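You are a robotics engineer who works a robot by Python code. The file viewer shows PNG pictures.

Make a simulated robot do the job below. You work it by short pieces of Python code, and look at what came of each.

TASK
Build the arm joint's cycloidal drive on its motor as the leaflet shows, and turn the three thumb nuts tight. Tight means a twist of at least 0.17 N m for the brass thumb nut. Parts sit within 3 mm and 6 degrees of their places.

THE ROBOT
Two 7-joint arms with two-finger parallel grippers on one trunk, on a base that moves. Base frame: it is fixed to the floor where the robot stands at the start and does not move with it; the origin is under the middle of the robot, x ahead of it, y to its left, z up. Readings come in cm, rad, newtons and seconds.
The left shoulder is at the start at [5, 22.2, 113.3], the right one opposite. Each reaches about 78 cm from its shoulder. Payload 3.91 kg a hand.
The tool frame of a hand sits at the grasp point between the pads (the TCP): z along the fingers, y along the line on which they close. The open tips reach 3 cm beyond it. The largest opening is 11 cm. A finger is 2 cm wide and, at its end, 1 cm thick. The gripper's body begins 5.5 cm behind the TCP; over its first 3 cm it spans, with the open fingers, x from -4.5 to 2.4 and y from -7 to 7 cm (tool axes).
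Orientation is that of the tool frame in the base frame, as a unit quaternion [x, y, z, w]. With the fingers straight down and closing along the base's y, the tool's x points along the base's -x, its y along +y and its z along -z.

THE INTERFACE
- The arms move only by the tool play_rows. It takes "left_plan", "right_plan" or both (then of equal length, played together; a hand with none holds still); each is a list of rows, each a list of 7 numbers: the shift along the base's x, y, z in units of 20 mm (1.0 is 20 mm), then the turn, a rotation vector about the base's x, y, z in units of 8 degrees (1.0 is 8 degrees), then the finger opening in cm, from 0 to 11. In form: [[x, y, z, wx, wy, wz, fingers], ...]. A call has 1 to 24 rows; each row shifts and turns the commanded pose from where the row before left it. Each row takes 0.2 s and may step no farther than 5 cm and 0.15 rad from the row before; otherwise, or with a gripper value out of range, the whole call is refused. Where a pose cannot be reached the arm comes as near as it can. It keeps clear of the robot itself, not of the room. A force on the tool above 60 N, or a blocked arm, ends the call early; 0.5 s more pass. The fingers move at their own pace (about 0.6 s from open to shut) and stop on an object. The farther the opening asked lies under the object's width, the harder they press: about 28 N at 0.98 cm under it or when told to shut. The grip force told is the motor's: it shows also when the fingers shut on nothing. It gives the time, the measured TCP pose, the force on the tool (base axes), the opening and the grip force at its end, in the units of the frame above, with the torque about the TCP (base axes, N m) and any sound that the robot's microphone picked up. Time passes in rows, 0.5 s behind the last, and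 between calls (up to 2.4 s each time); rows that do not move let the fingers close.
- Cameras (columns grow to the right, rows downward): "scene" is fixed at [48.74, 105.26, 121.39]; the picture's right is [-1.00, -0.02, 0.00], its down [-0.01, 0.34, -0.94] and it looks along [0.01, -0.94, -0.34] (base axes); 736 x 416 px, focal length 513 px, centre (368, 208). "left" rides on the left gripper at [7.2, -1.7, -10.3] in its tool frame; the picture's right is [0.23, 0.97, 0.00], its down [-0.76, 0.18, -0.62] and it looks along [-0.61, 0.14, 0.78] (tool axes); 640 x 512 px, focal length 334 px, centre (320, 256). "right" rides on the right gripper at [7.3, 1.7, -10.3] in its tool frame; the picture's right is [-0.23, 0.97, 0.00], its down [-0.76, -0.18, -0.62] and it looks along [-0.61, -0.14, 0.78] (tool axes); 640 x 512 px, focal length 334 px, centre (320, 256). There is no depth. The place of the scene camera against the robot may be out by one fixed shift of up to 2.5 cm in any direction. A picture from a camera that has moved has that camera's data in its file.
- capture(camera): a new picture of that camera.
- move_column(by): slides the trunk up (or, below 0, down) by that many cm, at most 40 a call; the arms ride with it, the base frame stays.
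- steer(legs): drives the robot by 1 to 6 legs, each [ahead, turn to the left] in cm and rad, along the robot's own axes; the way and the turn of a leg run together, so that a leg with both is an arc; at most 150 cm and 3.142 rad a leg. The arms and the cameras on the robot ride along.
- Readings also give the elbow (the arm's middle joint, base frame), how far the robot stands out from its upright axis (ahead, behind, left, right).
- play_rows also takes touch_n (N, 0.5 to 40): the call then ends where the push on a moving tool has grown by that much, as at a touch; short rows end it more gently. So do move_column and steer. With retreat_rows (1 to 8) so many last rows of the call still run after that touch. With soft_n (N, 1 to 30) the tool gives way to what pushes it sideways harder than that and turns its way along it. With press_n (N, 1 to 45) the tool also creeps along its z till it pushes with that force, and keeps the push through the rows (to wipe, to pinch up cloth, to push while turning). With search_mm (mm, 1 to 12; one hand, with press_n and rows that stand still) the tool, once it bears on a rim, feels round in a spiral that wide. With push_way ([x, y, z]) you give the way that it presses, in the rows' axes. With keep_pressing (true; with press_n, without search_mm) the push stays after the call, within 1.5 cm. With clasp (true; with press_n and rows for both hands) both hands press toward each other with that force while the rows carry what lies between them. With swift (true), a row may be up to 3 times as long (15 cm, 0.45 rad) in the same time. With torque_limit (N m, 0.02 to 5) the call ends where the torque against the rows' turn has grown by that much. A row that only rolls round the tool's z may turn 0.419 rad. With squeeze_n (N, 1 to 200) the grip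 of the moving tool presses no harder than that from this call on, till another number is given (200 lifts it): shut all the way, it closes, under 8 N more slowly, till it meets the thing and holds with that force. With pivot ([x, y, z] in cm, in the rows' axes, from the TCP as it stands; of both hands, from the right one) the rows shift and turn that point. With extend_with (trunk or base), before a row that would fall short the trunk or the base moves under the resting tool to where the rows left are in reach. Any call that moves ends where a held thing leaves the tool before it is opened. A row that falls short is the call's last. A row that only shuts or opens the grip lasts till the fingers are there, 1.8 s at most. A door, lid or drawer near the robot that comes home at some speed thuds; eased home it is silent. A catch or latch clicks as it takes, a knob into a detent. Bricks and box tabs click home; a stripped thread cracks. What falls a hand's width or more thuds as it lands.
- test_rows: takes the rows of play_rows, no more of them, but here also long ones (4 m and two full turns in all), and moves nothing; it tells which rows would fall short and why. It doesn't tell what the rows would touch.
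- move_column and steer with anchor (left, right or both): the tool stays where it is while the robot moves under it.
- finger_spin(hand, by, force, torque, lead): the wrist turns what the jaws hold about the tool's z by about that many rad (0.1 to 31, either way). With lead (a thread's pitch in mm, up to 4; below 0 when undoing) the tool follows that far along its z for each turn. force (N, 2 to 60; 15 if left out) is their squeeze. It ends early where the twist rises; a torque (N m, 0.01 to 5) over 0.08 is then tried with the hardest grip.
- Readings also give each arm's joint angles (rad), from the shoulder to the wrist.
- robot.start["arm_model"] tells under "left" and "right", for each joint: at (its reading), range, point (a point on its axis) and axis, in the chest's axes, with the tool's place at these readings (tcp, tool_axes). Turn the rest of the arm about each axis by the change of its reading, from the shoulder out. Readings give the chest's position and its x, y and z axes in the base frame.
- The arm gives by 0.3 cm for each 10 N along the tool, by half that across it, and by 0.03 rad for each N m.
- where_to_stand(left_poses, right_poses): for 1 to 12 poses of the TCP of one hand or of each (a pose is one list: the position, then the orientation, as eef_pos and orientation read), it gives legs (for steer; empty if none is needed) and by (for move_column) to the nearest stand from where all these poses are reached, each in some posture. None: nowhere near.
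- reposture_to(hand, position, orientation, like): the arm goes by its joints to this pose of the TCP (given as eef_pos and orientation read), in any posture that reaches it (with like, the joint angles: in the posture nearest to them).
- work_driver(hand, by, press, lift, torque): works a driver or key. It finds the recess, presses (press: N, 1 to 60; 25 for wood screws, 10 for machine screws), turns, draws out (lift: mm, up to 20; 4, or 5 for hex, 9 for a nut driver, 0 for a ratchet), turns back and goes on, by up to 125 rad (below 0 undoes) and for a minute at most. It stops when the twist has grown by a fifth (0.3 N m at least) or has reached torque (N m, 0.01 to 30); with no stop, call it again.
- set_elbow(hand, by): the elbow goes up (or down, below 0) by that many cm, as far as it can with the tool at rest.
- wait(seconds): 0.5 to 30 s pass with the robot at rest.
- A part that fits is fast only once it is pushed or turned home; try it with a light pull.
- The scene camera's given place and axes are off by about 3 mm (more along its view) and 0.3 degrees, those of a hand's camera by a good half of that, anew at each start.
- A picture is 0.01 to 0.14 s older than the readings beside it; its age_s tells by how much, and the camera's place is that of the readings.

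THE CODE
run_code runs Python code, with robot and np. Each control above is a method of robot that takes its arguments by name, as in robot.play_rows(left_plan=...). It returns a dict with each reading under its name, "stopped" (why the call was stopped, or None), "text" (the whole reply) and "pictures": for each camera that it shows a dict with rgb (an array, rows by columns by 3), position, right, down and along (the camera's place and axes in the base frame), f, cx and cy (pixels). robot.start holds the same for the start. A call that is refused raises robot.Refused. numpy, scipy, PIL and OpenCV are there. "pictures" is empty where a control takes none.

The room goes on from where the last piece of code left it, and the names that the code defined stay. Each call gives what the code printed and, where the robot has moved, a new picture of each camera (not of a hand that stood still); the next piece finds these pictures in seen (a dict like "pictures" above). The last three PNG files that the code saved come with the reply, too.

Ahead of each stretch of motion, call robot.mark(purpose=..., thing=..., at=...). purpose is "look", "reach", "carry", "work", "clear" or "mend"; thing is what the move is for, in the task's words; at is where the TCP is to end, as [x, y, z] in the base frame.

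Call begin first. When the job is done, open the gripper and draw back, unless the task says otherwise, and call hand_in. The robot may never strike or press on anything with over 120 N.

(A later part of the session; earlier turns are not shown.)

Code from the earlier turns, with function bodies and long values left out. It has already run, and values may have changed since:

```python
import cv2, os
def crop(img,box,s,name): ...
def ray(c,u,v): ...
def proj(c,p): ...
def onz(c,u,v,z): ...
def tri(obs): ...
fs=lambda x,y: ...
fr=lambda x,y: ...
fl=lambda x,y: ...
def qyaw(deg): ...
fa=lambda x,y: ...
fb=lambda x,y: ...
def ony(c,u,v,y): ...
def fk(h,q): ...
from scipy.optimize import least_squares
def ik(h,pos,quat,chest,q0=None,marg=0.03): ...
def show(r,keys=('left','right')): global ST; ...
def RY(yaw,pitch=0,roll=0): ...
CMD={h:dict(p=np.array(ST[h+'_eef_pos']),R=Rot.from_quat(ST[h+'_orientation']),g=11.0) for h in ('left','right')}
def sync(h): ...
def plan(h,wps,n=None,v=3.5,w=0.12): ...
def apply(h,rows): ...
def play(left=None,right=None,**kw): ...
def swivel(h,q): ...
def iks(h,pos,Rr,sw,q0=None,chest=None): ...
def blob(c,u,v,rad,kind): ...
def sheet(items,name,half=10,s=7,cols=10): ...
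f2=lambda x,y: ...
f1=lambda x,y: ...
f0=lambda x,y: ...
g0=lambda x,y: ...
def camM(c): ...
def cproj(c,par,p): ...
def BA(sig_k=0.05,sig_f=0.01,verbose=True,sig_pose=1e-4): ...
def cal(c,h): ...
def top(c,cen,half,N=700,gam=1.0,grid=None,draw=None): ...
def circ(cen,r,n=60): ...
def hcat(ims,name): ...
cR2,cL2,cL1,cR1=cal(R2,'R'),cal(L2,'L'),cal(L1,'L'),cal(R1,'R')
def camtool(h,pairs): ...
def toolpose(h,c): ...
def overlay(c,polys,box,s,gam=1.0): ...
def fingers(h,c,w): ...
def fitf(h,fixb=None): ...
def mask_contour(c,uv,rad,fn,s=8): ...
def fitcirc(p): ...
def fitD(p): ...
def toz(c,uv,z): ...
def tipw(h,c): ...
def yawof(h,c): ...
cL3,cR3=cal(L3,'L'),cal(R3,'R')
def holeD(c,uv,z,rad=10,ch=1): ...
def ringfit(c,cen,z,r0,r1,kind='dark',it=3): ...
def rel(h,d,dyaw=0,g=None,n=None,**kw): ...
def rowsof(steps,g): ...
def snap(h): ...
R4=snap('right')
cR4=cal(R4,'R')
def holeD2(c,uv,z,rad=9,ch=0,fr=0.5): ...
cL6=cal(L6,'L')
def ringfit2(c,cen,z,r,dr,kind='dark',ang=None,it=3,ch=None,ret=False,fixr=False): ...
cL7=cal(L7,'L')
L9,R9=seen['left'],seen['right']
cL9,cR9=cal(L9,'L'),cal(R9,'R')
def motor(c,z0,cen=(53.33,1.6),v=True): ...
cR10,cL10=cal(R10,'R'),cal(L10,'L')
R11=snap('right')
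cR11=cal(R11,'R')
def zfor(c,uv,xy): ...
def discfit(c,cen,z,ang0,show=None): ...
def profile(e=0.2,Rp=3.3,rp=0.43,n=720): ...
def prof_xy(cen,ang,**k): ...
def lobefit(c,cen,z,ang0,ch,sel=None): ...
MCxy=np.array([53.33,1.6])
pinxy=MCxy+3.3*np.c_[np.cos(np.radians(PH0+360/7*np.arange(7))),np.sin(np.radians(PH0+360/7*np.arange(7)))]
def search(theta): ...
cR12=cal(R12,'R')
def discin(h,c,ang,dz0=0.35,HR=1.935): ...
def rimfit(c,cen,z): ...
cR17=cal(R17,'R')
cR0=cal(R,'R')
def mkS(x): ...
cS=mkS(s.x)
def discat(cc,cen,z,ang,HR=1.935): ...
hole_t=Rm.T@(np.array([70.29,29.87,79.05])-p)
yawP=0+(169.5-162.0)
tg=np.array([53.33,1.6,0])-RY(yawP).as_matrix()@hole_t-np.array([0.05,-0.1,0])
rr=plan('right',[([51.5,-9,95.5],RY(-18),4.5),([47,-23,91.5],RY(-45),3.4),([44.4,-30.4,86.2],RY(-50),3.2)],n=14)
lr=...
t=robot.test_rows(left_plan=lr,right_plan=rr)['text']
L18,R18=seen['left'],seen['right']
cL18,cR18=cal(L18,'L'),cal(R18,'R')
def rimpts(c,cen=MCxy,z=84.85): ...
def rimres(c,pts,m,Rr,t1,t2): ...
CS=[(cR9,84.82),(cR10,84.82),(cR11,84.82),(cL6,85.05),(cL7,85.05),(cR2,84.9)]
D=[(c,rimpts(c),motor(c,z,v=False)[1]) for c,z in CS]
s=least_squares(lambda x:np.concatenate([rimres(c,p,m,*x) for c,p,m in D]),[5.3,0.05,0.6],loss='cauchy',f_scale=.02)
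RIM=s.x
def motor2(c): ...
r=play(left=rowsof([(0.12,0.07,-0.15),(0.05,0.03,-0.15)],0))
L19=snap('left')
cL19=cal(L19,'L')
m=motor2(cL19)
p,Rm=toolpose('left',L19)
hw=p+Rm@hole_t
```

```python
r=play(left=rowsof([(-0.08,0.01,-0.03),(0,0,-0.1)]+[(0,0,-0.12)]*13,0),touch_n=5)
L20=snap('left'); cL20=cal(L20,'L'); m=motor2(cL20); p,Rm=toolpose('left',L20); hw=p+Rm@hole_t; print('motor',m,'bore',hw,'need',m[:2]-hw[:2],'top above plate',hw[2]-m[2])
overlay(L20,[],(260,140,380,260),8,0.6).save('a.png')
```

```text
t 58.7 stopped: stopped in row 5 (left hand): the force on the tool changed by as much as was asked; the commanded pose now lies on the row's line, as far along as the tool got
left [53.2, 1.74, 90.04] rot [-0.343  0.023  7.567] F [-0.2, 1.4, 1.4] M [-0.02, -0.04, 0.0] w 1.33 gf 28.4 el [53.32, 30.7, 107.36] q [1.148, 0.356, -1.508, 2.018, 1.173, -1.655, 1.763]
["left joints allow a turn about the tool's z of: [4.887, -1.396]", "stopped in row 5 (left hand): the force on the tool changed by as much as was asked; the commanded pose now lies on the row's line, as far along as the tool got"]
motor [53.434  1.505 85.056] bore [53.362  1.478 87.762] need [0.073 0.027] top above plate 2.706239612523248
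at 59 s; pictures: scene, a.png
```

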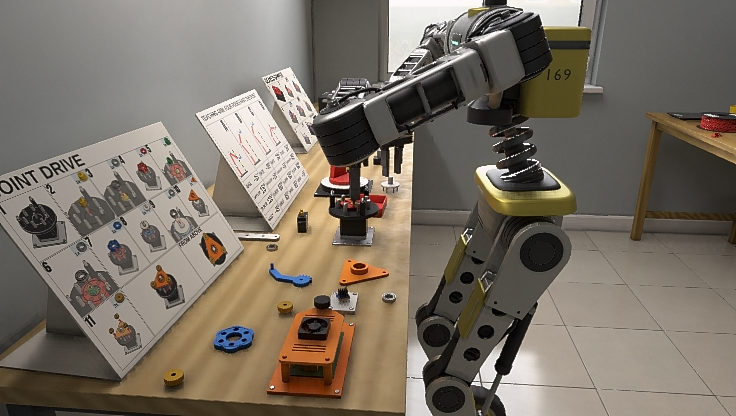

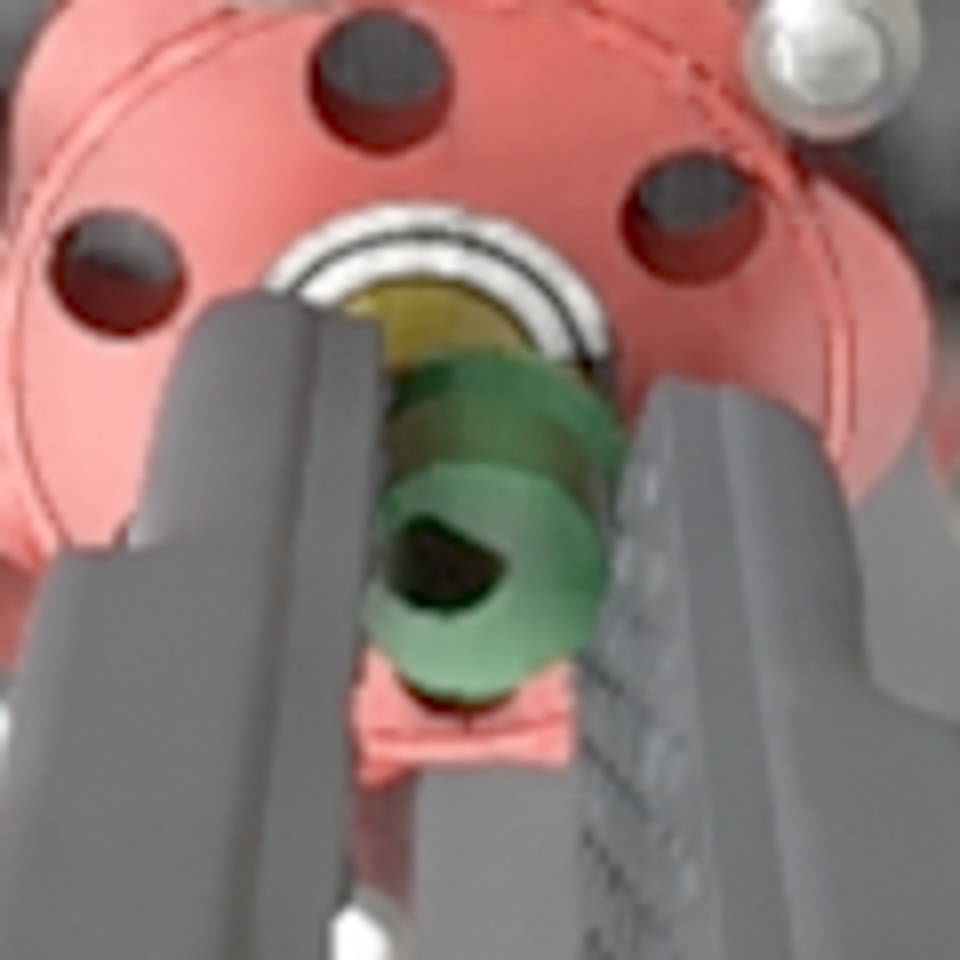

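```python
r=play(left=rowsof([(0,0,0)]*2,0),press_n=10,search_mm=2)
L21=snap('left'); cL21=cal(L21,'L'); m=motor2(cL21); p,Rm=toolpose('left',L21); hw=p+Rm@hole_t; print('motor',m,'bore',hw,'need',m[:2]-hw[:2],'top above plate',hw[2]-m[2])
overlay(L21,[],(260,140,380,260),8,0.6).save('a.png')
```

```text
t 76.7 stopped: None
left [53.38, 1.81, 89.1] rot [-0.015 -0.229  7.567] F [0.0, 2.1, 7.8] M [0.07, -0.02, 0.02] w 1.33 gf 27.8 el [52.56, 30.39, 106.6] q [1.107, 0.349, -1.497, 1.997, 1.134, -1.667, 1.744]
["left joints allow a turn about the tool's z of: [4.887, -1.396]", 'the left tool went since the first touch: [0.02, -0.04, 0.0]']
motor [53.353  1.498 85.095] bore [53.406  1.475 86.822] need [-0.053  0.023] top above plate 1.7271299582189812
at 77 s; pictures: scene, left, a.png
```

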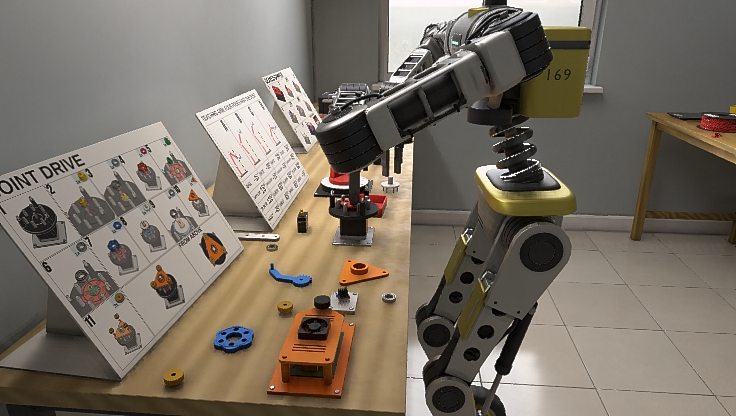

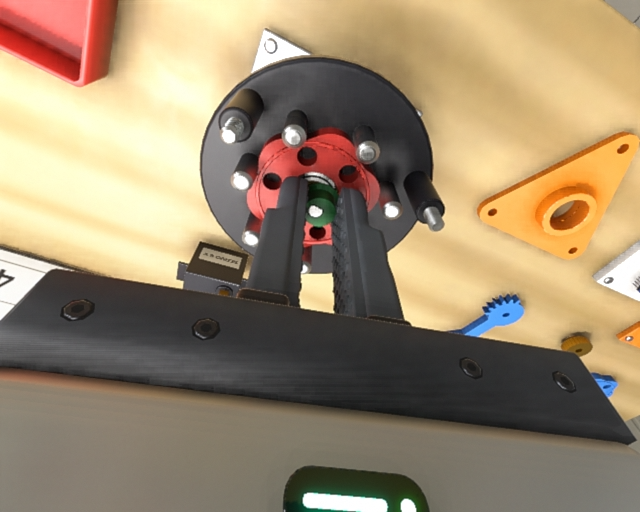

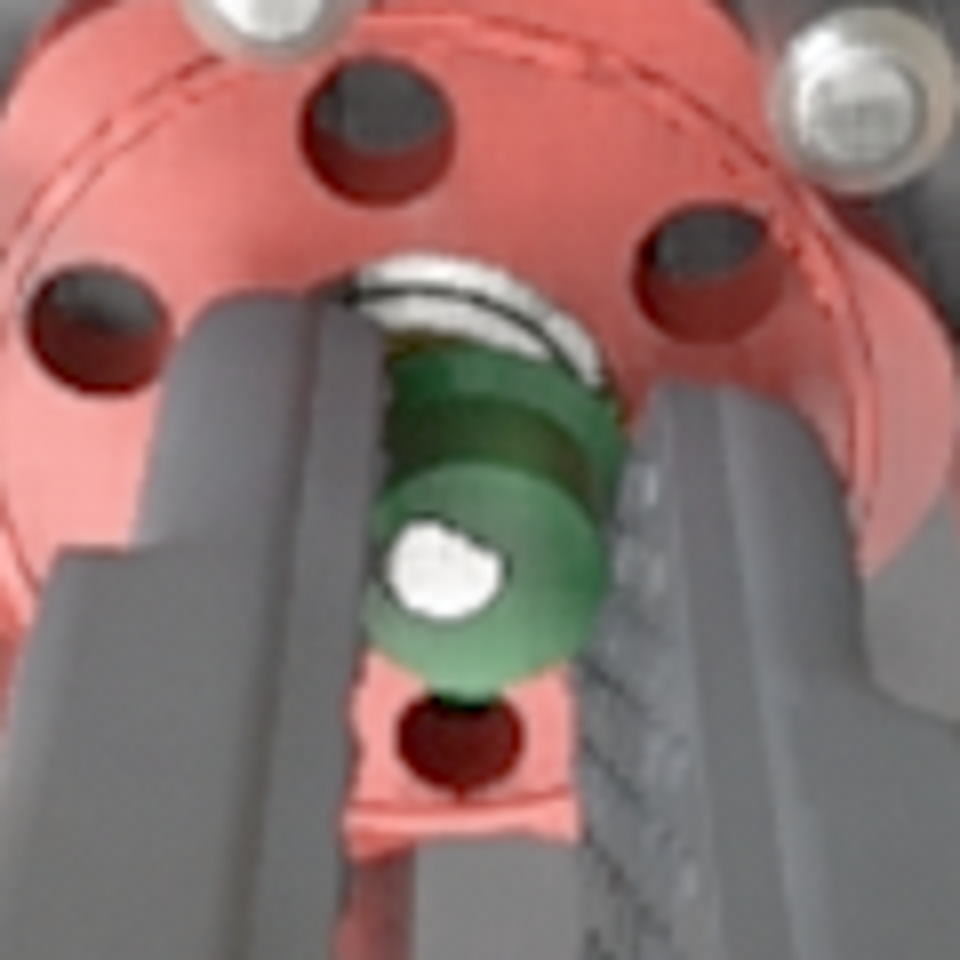

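```python
bB=[onz(cR12,505.5,194.5,78.45),onz(cR2,411.5,238.5,78.45),onz(cR1,390.5,161.5,78.45)]; print(bB)
print(tri([(cR0,125.3,205.7),(cR1,7.5,34.3),(cR18,319.8,198.6)]))
for z in (79.8,80.0,80.2):
    xs=[]
    for c,uv in ((cR18,(319,175)),(cR0,(131,198.5))):
        x=ringfit2(c,onz(c,*uv,z),z,2.6,0.35,'down',ch=[0,0,1]); x=ringfit2(c,x,z,x[2],0.15,'down',ch=[0,0,1]); xs.append(x)
    print(z,xs)
print('tip',tipw('right',R18),CMD['right']['p'])
x=ringfit2(cR18,onz(cR18,319,175,80.0),80.0,2.6,0.35,'down',ch=[0,0,1]); print('top z',zfor(cR18,(319.8,198.6),x[:2]))
Sx=dict(cS,rgb=seen['scene']['rgb'])
pl=[[[44.55+1.935*np.cos(a),-30.63+1.935*np.sin(a),z] for z in (77.95,79.6)] for a in np.radians(np.arange(0,360,60))]
hcat([overlay(dict(cS,cx=367.5,cy=207.5),[],(375,170,405,200),23),overlay(dict(cS,cx=367.5,cy=207.5),pl,(375,170,405,200),23)],'a.png')
```

```text
[array([69.973,  8.395, 78.45 ]), array([69.881,  8.523, 78.45 ]), array([70.077,  8.598, 78.45 ])]
(array([ 44.518, -30.716,  82.205]), [array([-0.8,  0.4]), array([0.6, 0.9]), array([-0.6, -3.2])])
79.8 [array([ 44.692, -31.008,   2.634, 103.   ]), array([ 44.679, -30.925,   2.622, 102.   ])]
80.0 [array([ 44.649, -30.921,   2.602, 104.   ]), array([ 44.599, -30.776,   2.609, 104.   ])]
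80.2 [array([ 44.604, -30.834,   2.571, 104.   ]), array([ 44.526, -30.627,   2.596, 104.   ])]
tip [ 44.367 -30.574  82.831] [ 44.4 -30.4  86.2]
top z [ 44.652 -30.919  82.083]
at 77 s; pictures: a.png
```

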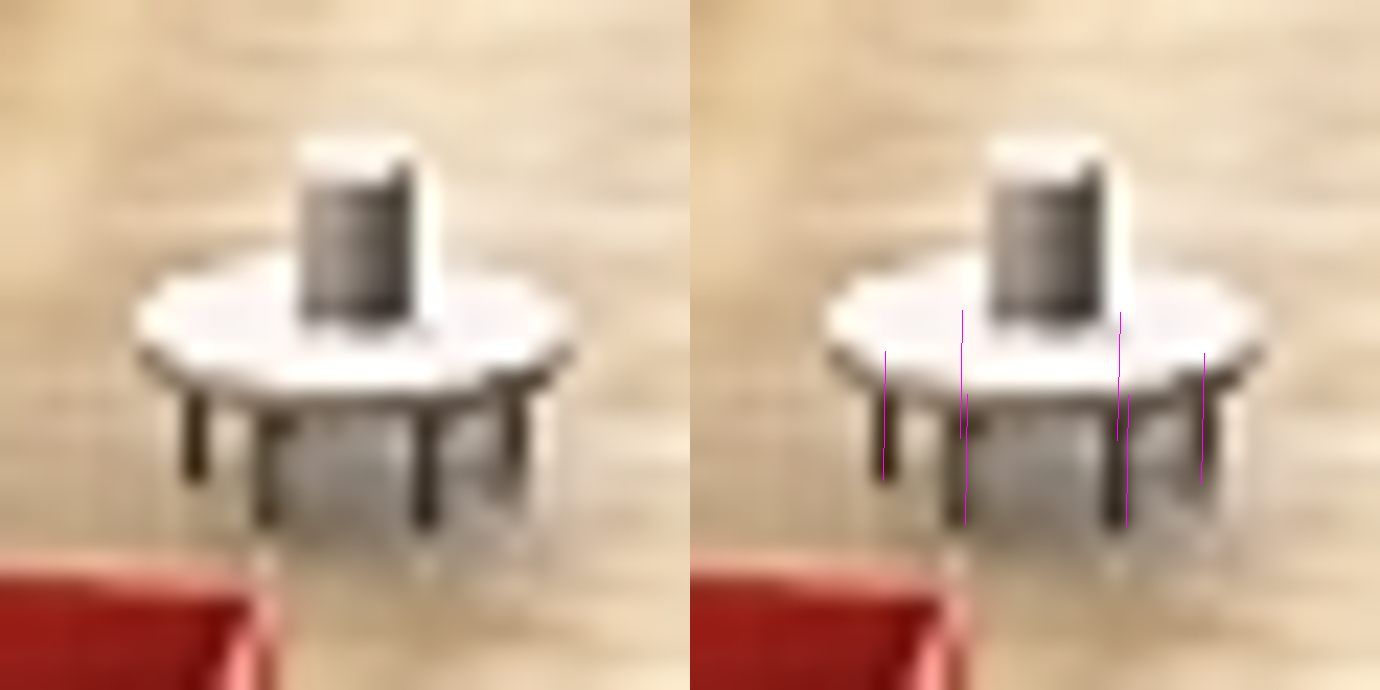

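```python
robot.mark(purpose='reach',thing='second bearing (the right hand grips the hub)',at=[69.9,8.6,81.1])
c=CMD['left']['p'].copy(); l0=rowsof([(0,0,0.2)],2.2); sv=dict(CMD['left']); apply('left',l0)
lr=l0+plan('left',[(c+[0.1,0.1,3],RY(7.5),2.3),([58,4.5,93.8],RY(7.5),3.0),([67.5,8,89.5],RY(7.5),3.8),([69.8,8.6,83.3],RY(7.5),3.8)],n=11); CMD['left']=sv
rr=rowsof([(0.15,-0.2,-0.4),(0.1,-0.12,-0.7),(0.03,-0.03,-0.7),(0,0,-0.35),(0,0,-0.13),(0,0,0)],3.0)
r=play(left=lr,right=rr)
R22,L22=snap('right'),snap('left'); cR22,cL22=cal(R22,'R'),cal(L22,'L')
def hubfit(c,cen,z,ang=None):
    x=ringfit2(c,cen,z,2.6,0.3,'down',ch=[0,0,1],ang=ang); x=ringfit2(c,x,z,x[2],0.12,'down',ch=[0,0,1],ang=ang); o=c['position']; k=2.6/x[2]
    return np.r_[o[:2]+(x[:2]-o[:2])*k,o[2]-(o[2]-z)*k],x
hc,x=hubfit(cR22,[44.65,-30.9],80.0); print('hub',hc,x,'tip',tipw('right',R22))
bB=np.r_[ringfit2(cL22,onz(cL22,*proj(cL22,[69.97,8.5,78.6]),78.6),78.6,0.985,0.2)[:2],78.6]; print(bB,'tip',tipw('left',L22))
hcat([top(cR22,hc,3.2,grid=.5,gam=.7,draw=[circ(hc,2.6)]),top(cL22,bB,2,grid=.5,gam=.7,draw=[circ(bB,.985)])],'a.png')
```

```text
t 79.7 stopped: None
left [69.73, 8.3, 83.07] rot [-0.106  0.123  8.604] F [0.0, -0.5, -0.5] M [0.0, 0.03, 0.0] w 3.77 gf 0.1 el [52.9, 31.45, 106.07] q [1.115, 0.379, -1.438, 1.377, 1.168, -1.45, 1.143]
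right [44.63, -30.74, 83.72] rot [ -0.215  -0.353 -49.798] F [-0.4, -0.1, 0.0] M [0.03, 0.02, 0.01] w 3.03 gf 0.0 el [31.42, -51.82, 117.54] q [1.59, 1.471, -2.346, 2.389, -2.176, 1.086, -1.201]
["left joints allow a turn about the tool's z of: [4.189, -2.793]", "right joints allow a turn about the tool's z of: [4.189, -1.745]"]
hub [ 44.547 -30.968  79.967] [ 44.54  -30.952   2.594  93.   ] tip [ 44.581 -30.963  80.512]
[69.868  8.424 78.6  ] tip [69.639  8.464 80.158]
at 80 s; pictures: scene, right, left, a.png
```

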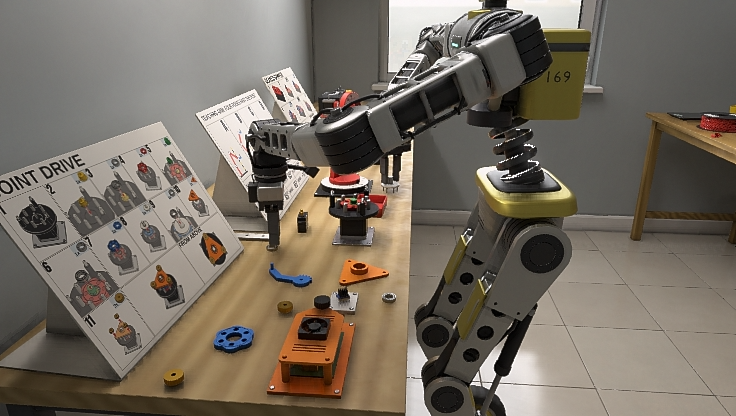

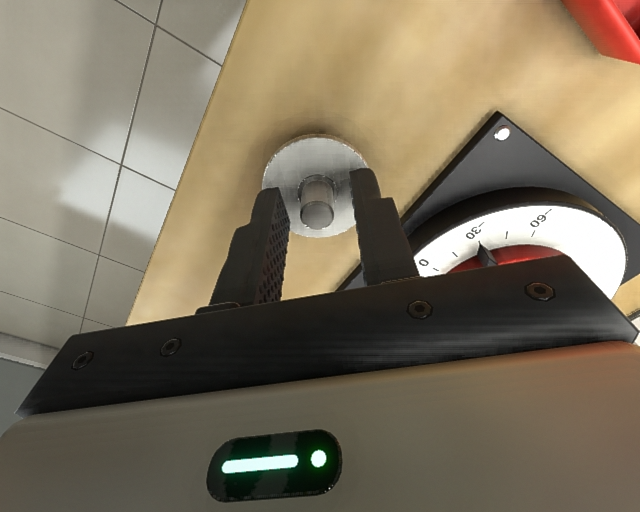

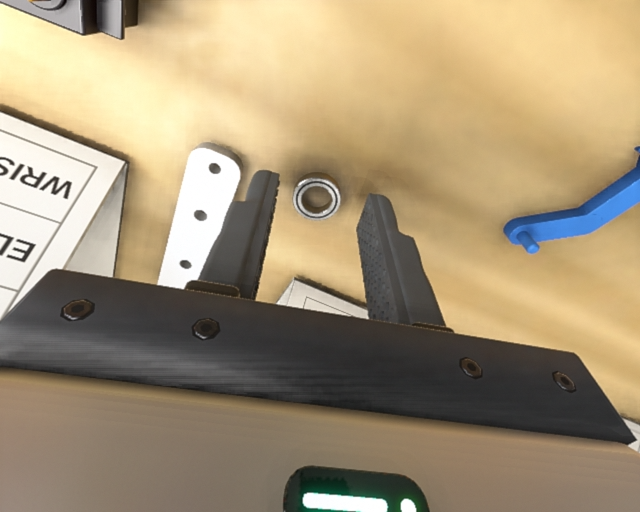

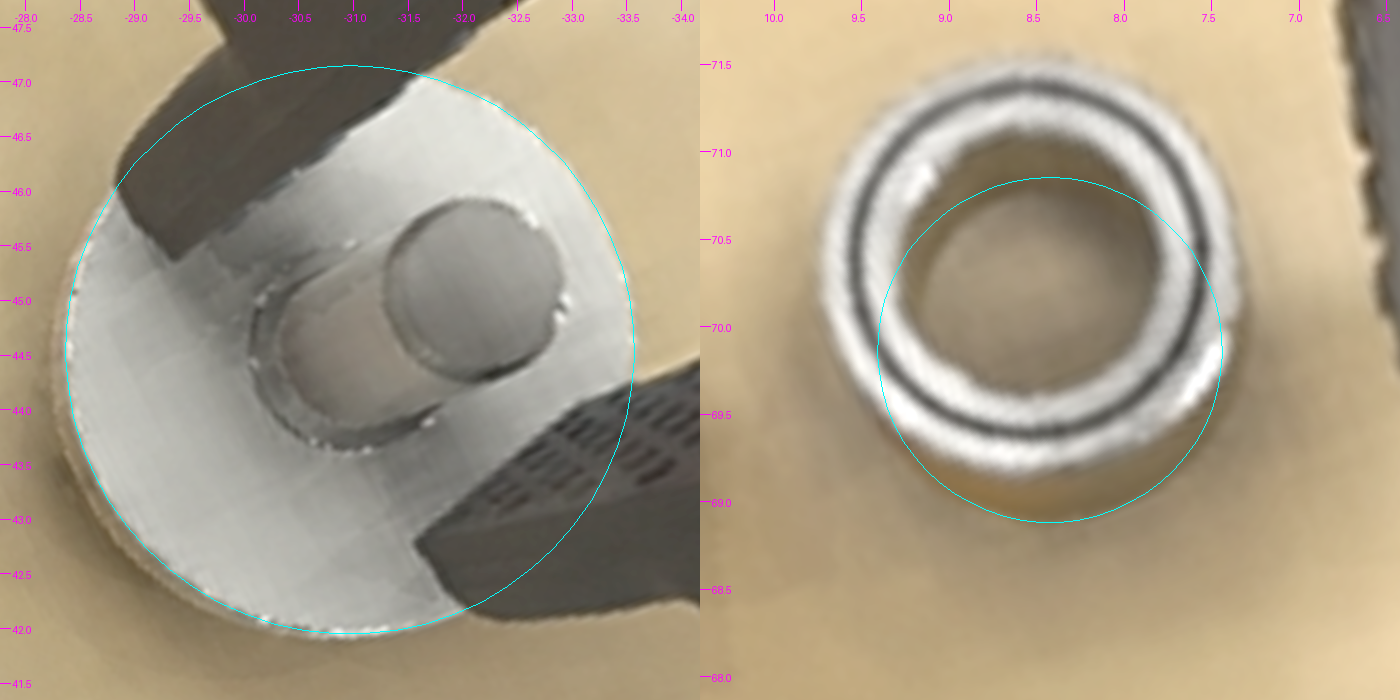

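```python
BR=0.985
def bearfit(c,cen,z,rng=0.8):
    g=c['rgb'].astype(np.float32).mean(2); t=np.radians(np.arange(0,360,8)); best=None
    xs=np.arange(-rng,rng+.01,0.04); C=np.array([(cen[0]+a,cen[1]+b) for a in xs for b in xs])
    def samp(r):
        Pw=np.stack([C[:,:1]+r*np.cos(t),C[:,1:]+r*np.sin(t),np.full((len(C),len(t)),z)],-1); uv=proj(c,Pw).astype(np.float32); return cv2.remap(g,uv[...,0],uv[...,1],cv2.INTER_LINEAR)
    sc=np.clip(np.minimum(samp(0.87),samp(1.1))-samp(BR),-5,40).mean(1); x=np.r_[C[sc.argmax()],BR]
    x=ringfit2(c,x,z,BR,0.09,it=2); o=c['position']; k=BR/x[2]
    return x,np.r_[o[:2]+(x[:2]-o[:2])*k,o[2]-(o[2]-z)*k]
print('R4',bearfit(cR4,[61.05,10.85],78.3),tipw('right',R4))
print('R3',bearfit(cR3,[61.05,10.85],78.4))
print('R9',bearfit(cR9,tipw('right',R9),tipw('right',R9)[2]+.5),tipw('right',R9))
print('R11',bearfit(cR11,[53.3,1.4],85.4),tipw('right',R11),motor2(cR11))
print('R17',bearfit(cR17,[53.3,1.4],85.4),motor2(cR17))
print('L22',bearfit(cL22,[70.3,8.5],78.6),tipw('left',L22))
```

```text
R4 (array([ 61.207,  10.853,   0.996, 144.   ]), array([61.124, 10.879, 78.448])) [60.87  10.727 77.777]
R3 (array([ 61.228,  10.774,   0.996, 144.   ]), array([61.151, 10.801, 78.567]))
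R9 (array([ 53.512,   1.354,   0.991, 144.   ]), array([53.47 ,  1.367, 87.81 ])) [53.257  1.37  87.234]
R11 (array([ 53.293,   1.422,   0.99 , 134.   ]), array([53.253,  1.435, 85.472])) [53.041  1.436 84.89 ] [53.33   1.62  84.815]
R17 (array([ 53.314,   1.427,   0.986, 144.   ]), array([53.309,  1.429, 85.411])) [53.333  1.624 84.78 ]
L22 (array([ 70.379,   8.548,   0.991, 144.   ]), array([70.33 ,  8.53 , 78.694])) [69.639  8.464 80.158]
at 80 s; pictures: none, as the robot has not moved
```

```python
BR=0.99
lr=rowsof([(0.35,0.04,-0.4),(0.3,0.03,-0.6),(0.08,0.01,-0.55),(0,0,-0.3),(0,0,-0.1)],3.6)+rowsof([(0,0,0)],3.4)+rowsof([(0,0,0)],0)
rr=rowsof([(0,0,0)],2.2)+rowsof([(0,0,0)]*6,0)
r=play(left=lr,right=rr)
R23,L23=snap('right'),snap('left'); cR23,cL23=cal(R23,'R'),cal(L23,'L')
tp=tipw('left',L23); x,b=bearfit(cL23,tp,tp[2]+.45); print(x,b,tp); p,Rm=toolpose('left',L23); bear_t=Rm.T@(b-p); print(bear_t)
hc,x=hubfit(cR23,[44.55,-30.95],80.0); print('hub',hc,x,'tip',tipw('right',R23))
hcat([top(cR23,hc,3.2,grid=.5,gam=.7,draw=[circ(hc,2.6)]),top(cL23,b,2,grid=.5,gam=.7,draw=[circ(b,BR)])],'a.png')
```

```text
t 82.1 stopped: None
left [70.51, 8.64, 81.14] rot [-0.22   0.131  8.489] F [-0.6, -1.2, -0.6] M [-0.02, 0.01, 0.02] w 2.29 gf 28.0 el [52.35, 30.31, 106.0] q [1.082, 0.344, -1.449, 1.278, 1.145, -1.393, 1.091]
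right [44.76, -30.63, 83.79] rot [ -0.112  -0.304 -49.646] F [1.2, 0.9, 2.8] M [-0.01, -0.02, 0.02] w 1.35 gf 28.3 el [31.56, -51.66, 117.86] q [1.611, 1.45, -2.393, 2.374, -2.194, 1.058, -1.182]
["left joints allow a turn about the tool's z of: [4.014, -2.793]", "right joints allow a turn about the tool's z of: [4.189, -1.745]"]
[ 70.422   8.395   0.993 144.   ] [70.401  8.387 78.696] [70.484  8.415 78.208]
[ 0.068 -0.106  2.473]
hub [ 44.84  -30.847  79.898] [ 44.815 -30.799   2.581  96.   ] tip [ 44.817 -30.842  80.525]
at 82 s; pictures: scene, right, left, a.png
```

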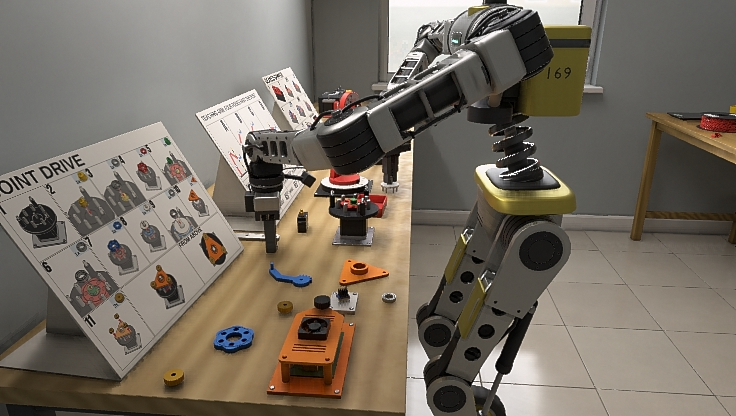

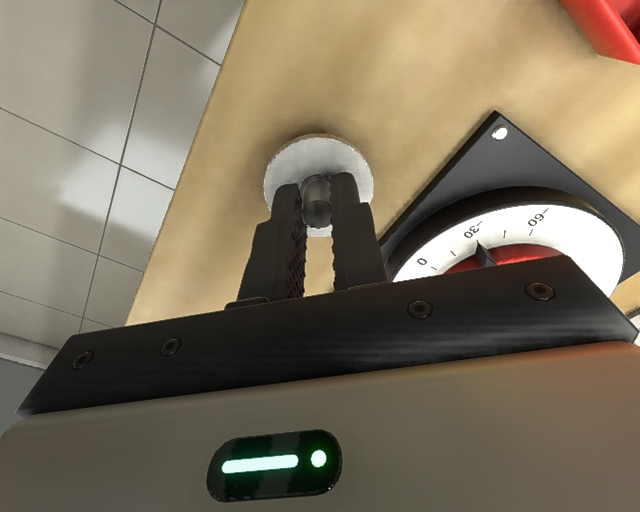

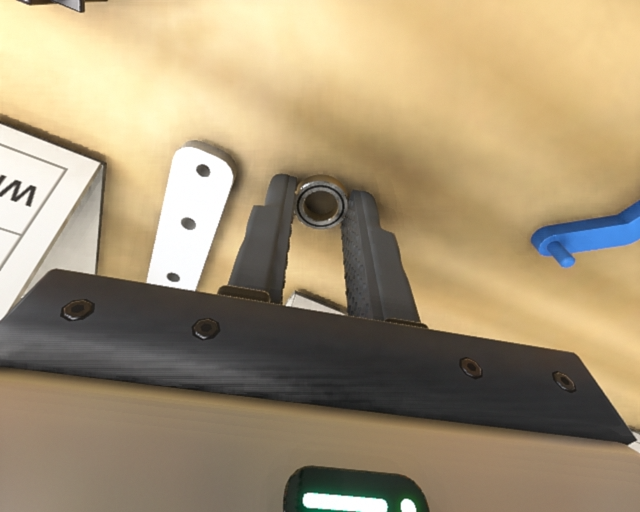

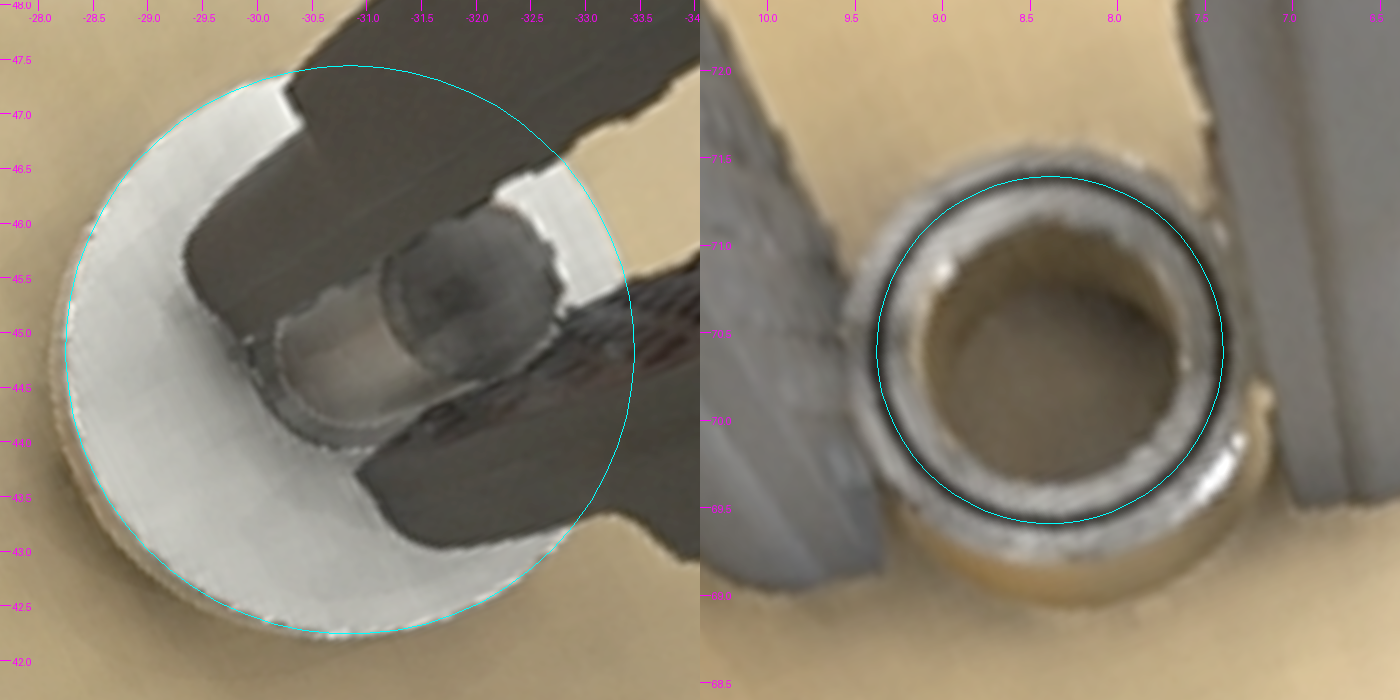

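```python
p,Rm=toolpose('right',R23); hub_t=Rm.T@(np.array([44.82,-30.83,79.95])-p); hubyaw0=yawof('right',R23); print(hub_t,hubyaw0)
sync('left'); CMD['left']['p']=toolpose('left',L23)[0]*0.5+CMD['left']['p']*0.5
yawP=-30; tg=np.array([53.42,1.75,0])-RY(yawP).as_matrix()@bear_t
robot.mark(purpose='carry',thing='second bearing (the right hand brings the hub)',at=[tg[0],tg[1],88.9])
c=CMD['left']['p']
lr=plan('left',[(c+[-.3,-.1,4],RY(7),0),([65,6.5,92.5],RY(-4),0),([tg[0]+1,tg[1]+.4,93.2],RY(yawP+3),0),([tg[0],tg[1],92],RY(yawP),0),([tg[0],tg[1],90.3],RY(yawP),0)],n=13)
c=CMD['right']['p']
rr=plan('right',[(c+[0.2,0.3,2.2],RY(-49),0),([48.5,-24.5,88.8],RY(-38),0),([54,-18.5,89],RY(-19),0)],n=13)
t=robot.test_rows(left_plan=lr,right_plan=rr)['text']; print(t)
if t.startswith('every'): r=play(left=lr,right=rr)
```

```text
[-0.002  0.013  3.698] [  0.017  -0.302 -49.809]
every row is in reach
t 85.1 stopped: None
left [53.48, 1.91, 90.41] rot [  0.081   0.14  -30.128] F [-1.0, 0.0, 0.0] M [0.02, 0.01, 0.0] w 2.29 gf 28.0 el [53.02, 30.69, 107.96] q [1.159, 0.354, -1.52, 2.002, 1.183, -1.646, 1.098]
right [54.06, -18.63, 88.84] rot [ -0.058  -0.358 -18.529] F [0.4, -0.6, -0.2] M [0.02, -0.02, 0.0] w 1.35 gf 28.1 el [46.72, -44.68, 117.89] q [1.555, 0.904, -2.011, 2.224, -1.873, 1.223, -1.442]
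["left joints allow a turn about the tool's z of: [4.189, -2.094]", "right joints allow a turn about the tool's z of: [4.538, -1.571]"]
at 85 s; pictures: scene, right, left
```

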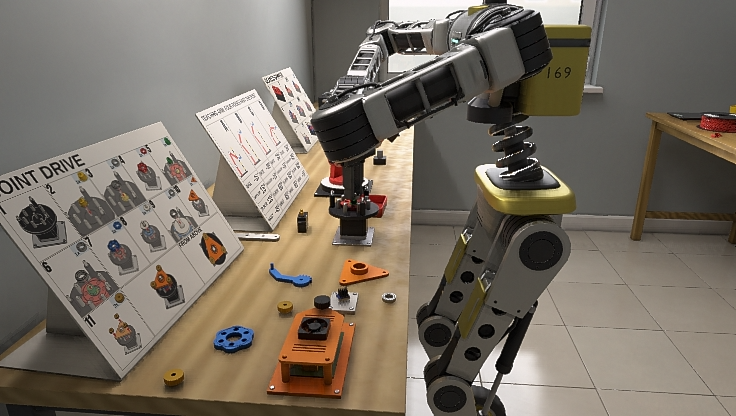

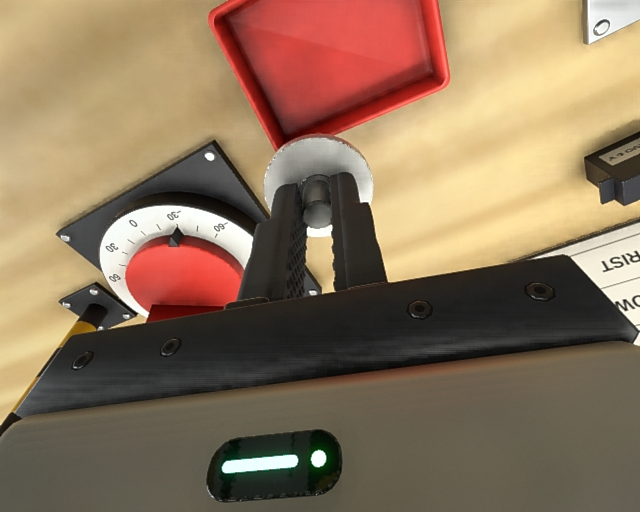

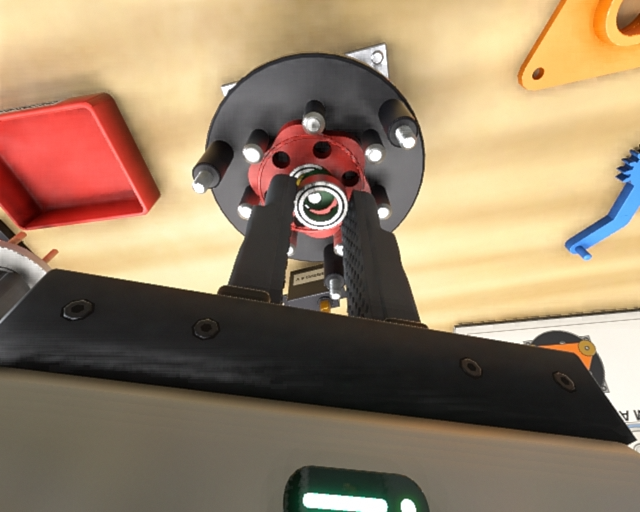

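```python
L24,R24=seen['left'],seen['right']; cL24,cR24=cal(L24,'L'),cal(R24,'R')
m=motor2(cL24); tp=tipw('left',L24); x,b=bearfit(cL24,tp,tp[2]+.49); print('motor',m,'bearing',x,b,'tip',tp)
gcen=m[:2]+0.2*np.array([np.cos(np.radians(80)),np.sin(np.radians(80))]); print('need',gcen-b[:2],'bearing top above plate',b[2]-m[2])
p,Rm=toolpose('right',R24); hw=p+Rm@hub_t; print('hub',hw,yawof('right',R24))
pl=[np.c_[circ(hw,2.6),np.full(60,hw[2]+.2)]]+[[[hw[0]+1.935*np.cos(a),hw[1]+1.935*np.sin(a),z] for z in (hw[2]-1.85,hw[2]-.2)] for a in np.radians(np.arange(27,387,60))]
hcat([overlay(L24,[],(0,215,70,305),10,.7),overlay(cL24,pl,(0,215,70,305),10,.7)],'a.png')
overlay(cL24,[np.c_[circ(b,BR),np.full(60,b[2])]],(250,130,390,260),7,.6).save('b.png')
```

```text
motor [53.257  1.571 85.21 ] bearing [ 53.264   1.845   0.99  144.   ] [53.266  1.844 87.996] tip [53.348  1.819 87.51 ]
need [ 0.025 -0.077] bearing top above plate 2.7862557628835845
hub [ 54.11  -18.698  84.903] [  0.053  -0.41  -18.704]
at 85 s; pictures: a.png, b.png
```

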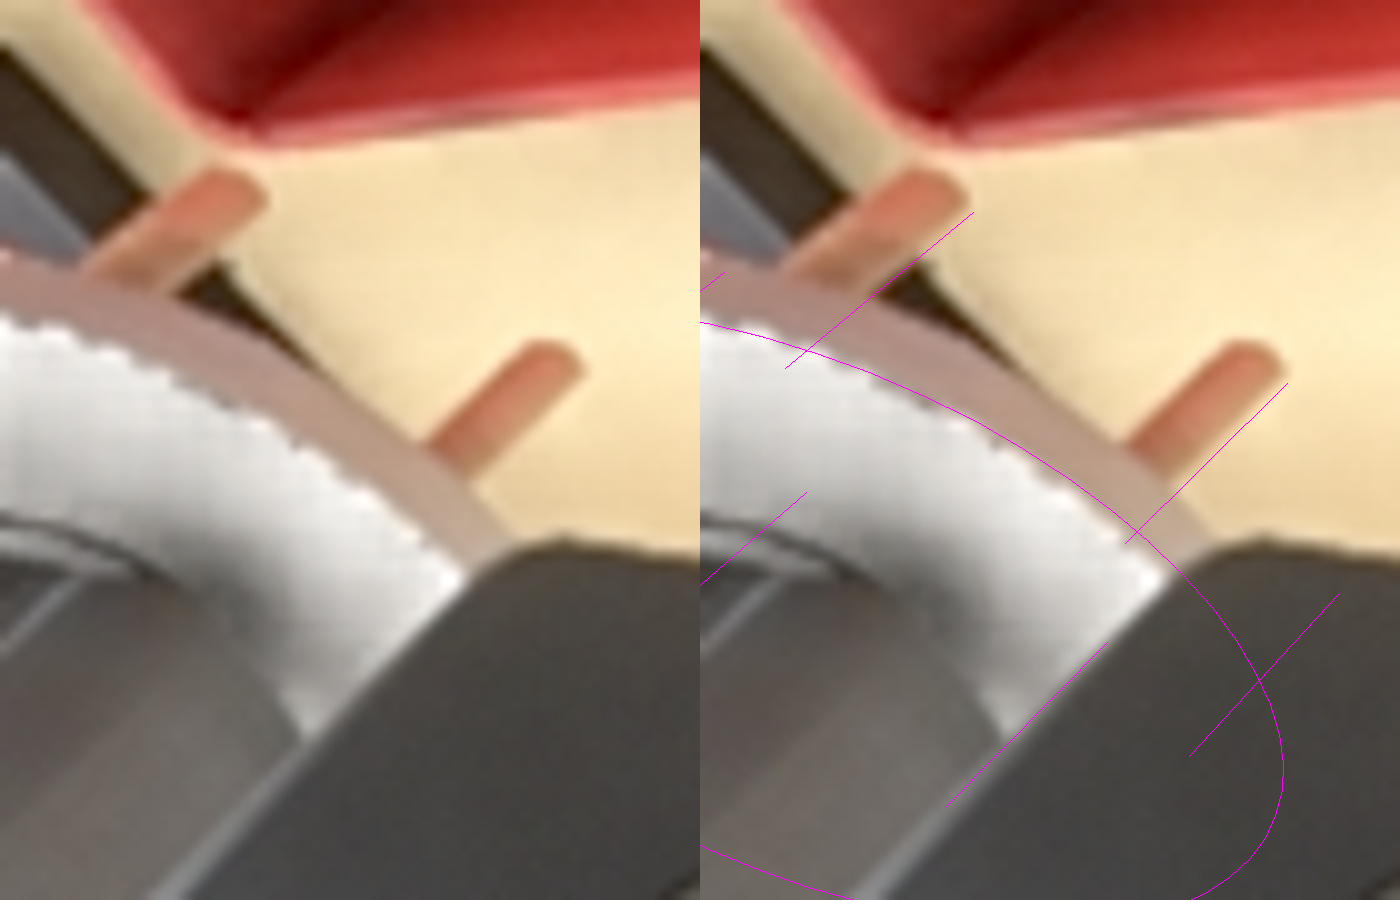

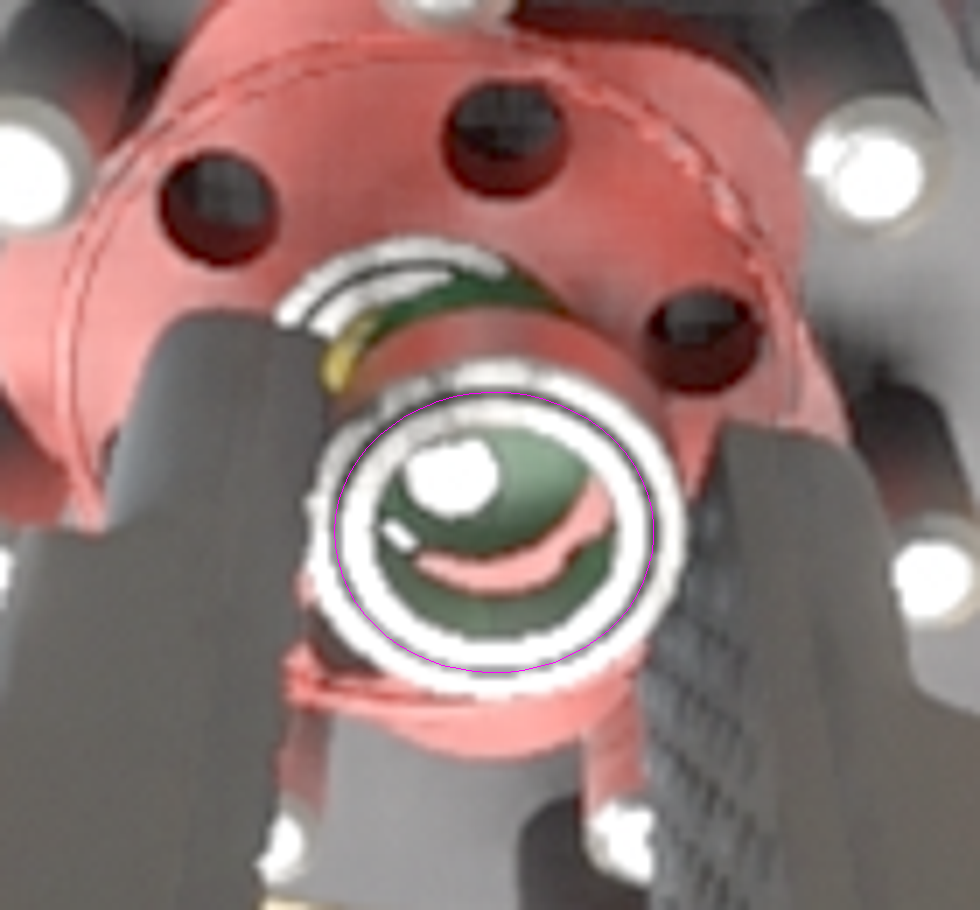

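```python
def bcheck(h,off):
    c=snap(h); cc=cal(c,h[0].upper()); m=motor2(cc); tp=tipw(h,c); x,b=bearfit(cc,tp,tp[2]+.49)
    need=m[:2]+off-x[:2]; print('motor',m,'bearing',x,'need',need,'top above plate',round(tp[2]+.49-m[2],3)); return c,cc,need
goff=0.2*np.array([np.cos(np.radians(80)),np.sin(np.radians(80))])
r=play(left=rowsof([(0.025,-0.075,-0.2),(0,0,-0.12)],0))
L25,cL25,need=bcheck('left',goff)
```

```text
t 85.9 stopped: None
left [53.46, 1.75, 89.97] rot [  0.052   0.251 -29.907] F [-0.2, -0.2, -1.0] M [-0.01, -0.01, 0.02] w 2.29 gf 27.6 el [53.18, 30.13, 107.6] q [1.154, 0.351, -1.525, 1.995, 1.176, -1.641, 1.098]
["left joints allow a turn about the tool's z of: [4.189, -2.094]"]
motor [53.328  1.589 85.042] bearing [ 53.353   1.788   0.991 144.   ] need [ 0.01  -0.002] top above plate 2.474
at 86 s; pictures: scene, left
```

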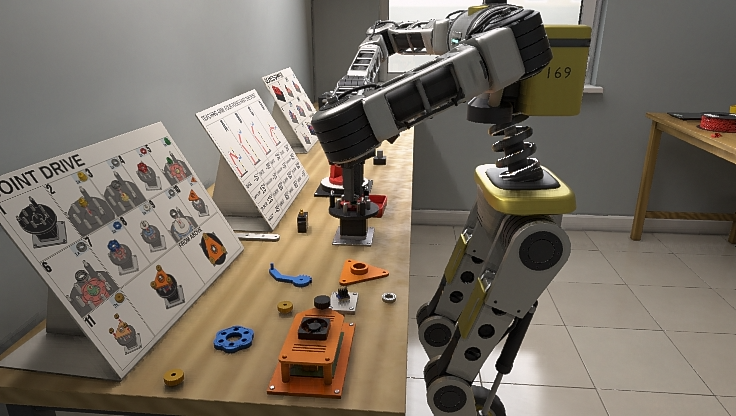

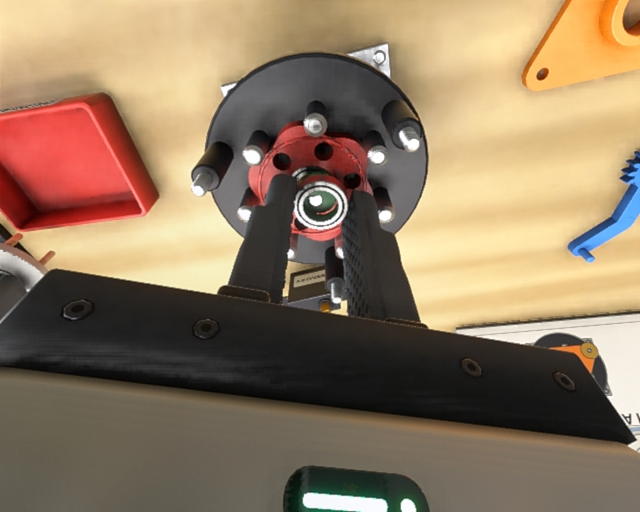

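```python
r=play(left=rowsof([(0,0,0)]*7,0),press_n=8)
L26,cL26,need=bcheck('left',goff)
overlay(L26,[],(250,130,390,260),7,.6).save('b.png')
```

```text
t 87.5 stopped: None
left [53.54, 1.81, 89.16] rot [ -0.03    0.111 -30.018] F [-0.1, 2.4, 9.2] M [0.01, 0.09, 0.0] w 2.29 gf 28.3 el [53.0, 30.57, 107.19] q [1.14, 0.351, -1.538, 1.983, 1.154, -1.623, 1.089]
["left joints allow a turn about the tool's z of: [4.189, -2.094]"]
motor [53.356  1.611 85.041] bearing [ 53.391   1.755   0.991 144.   ] need [-0.     0.053] top above plate 1.561
at 88 s; pictures: scene, left, b.png
```

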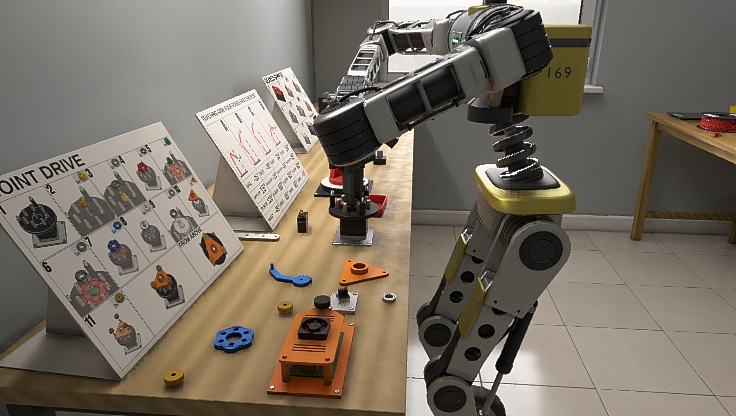

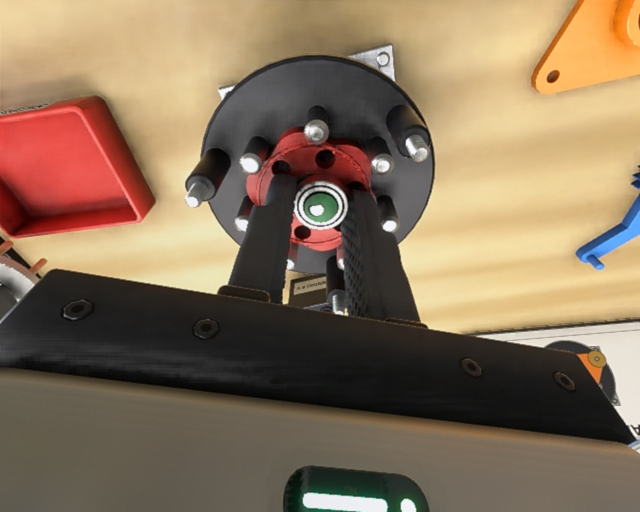

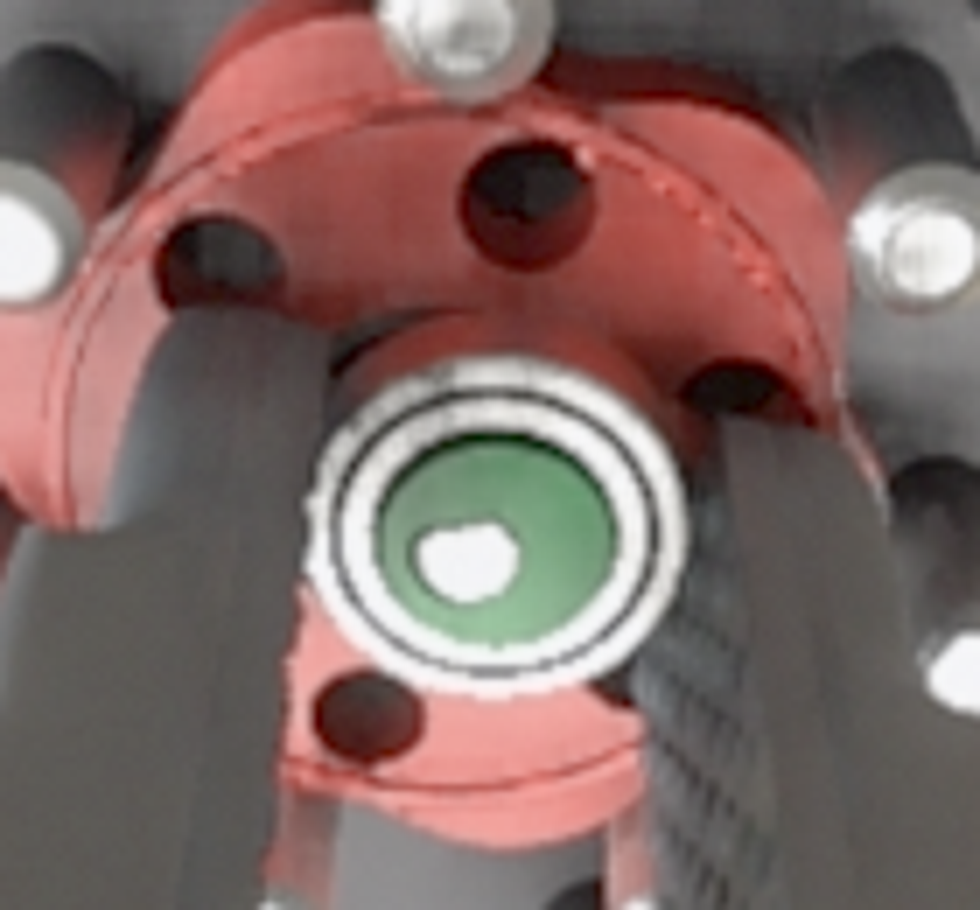

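```python
robot.mark(purpose='clear',thing='second bearing',at=[54,2.5,94])
c=CMD['left']['p'].copy(); l0=rowsof([(0,0.03,0.25)],2.85); sv=dict(CMD['left']); apply('left',l0)
lr=l0+plan('left',[(c+[0,0.05,2.6],RY(-30),2.9),(c+[0.6,0.5,5.2],RY(-30),4.5)],n=4); CMD['left']=sv
r=play(left=lr)
L27=snap('left'); cL27=cal(L27,'L')
m=motor2(cL27); print(m, bearfit(cL27,m[:2]+goff,m[2]+1.55)[0][:2]-m[:2], discat(cL27,m[:2]-goff,m[2]+.73,26.9))
hcat([overlay(L27,[],(0,170,100,290),8,.7)],'a.png')
```

```text
t 88.9 stopped: None
left [54.01, 2.36, 94.04] rot [ -0.111  -0.03  -30.128] F [-0.4, 0.5, 0.5] M [-0.01, -0.03, 0.0] w 4.53 gf 0.0 el [53.69, 31.32, 109.7] q [1.213, 0.367, -1.447, 2.033, 1.269, -1.709, 1.1]
["left joints allow a turn about the tool's z of: [4.189, -1.92]"]
[53.356  1.737 85.214] [0.029 0.139] (array([53.326,  1.531, 85.956]), np.float64(26.80261044600269), (6, np.float64(0.005467135606189612), np.float64(0.41218997387271944)))
at 89 s; pictures: scene, left, a.png
```

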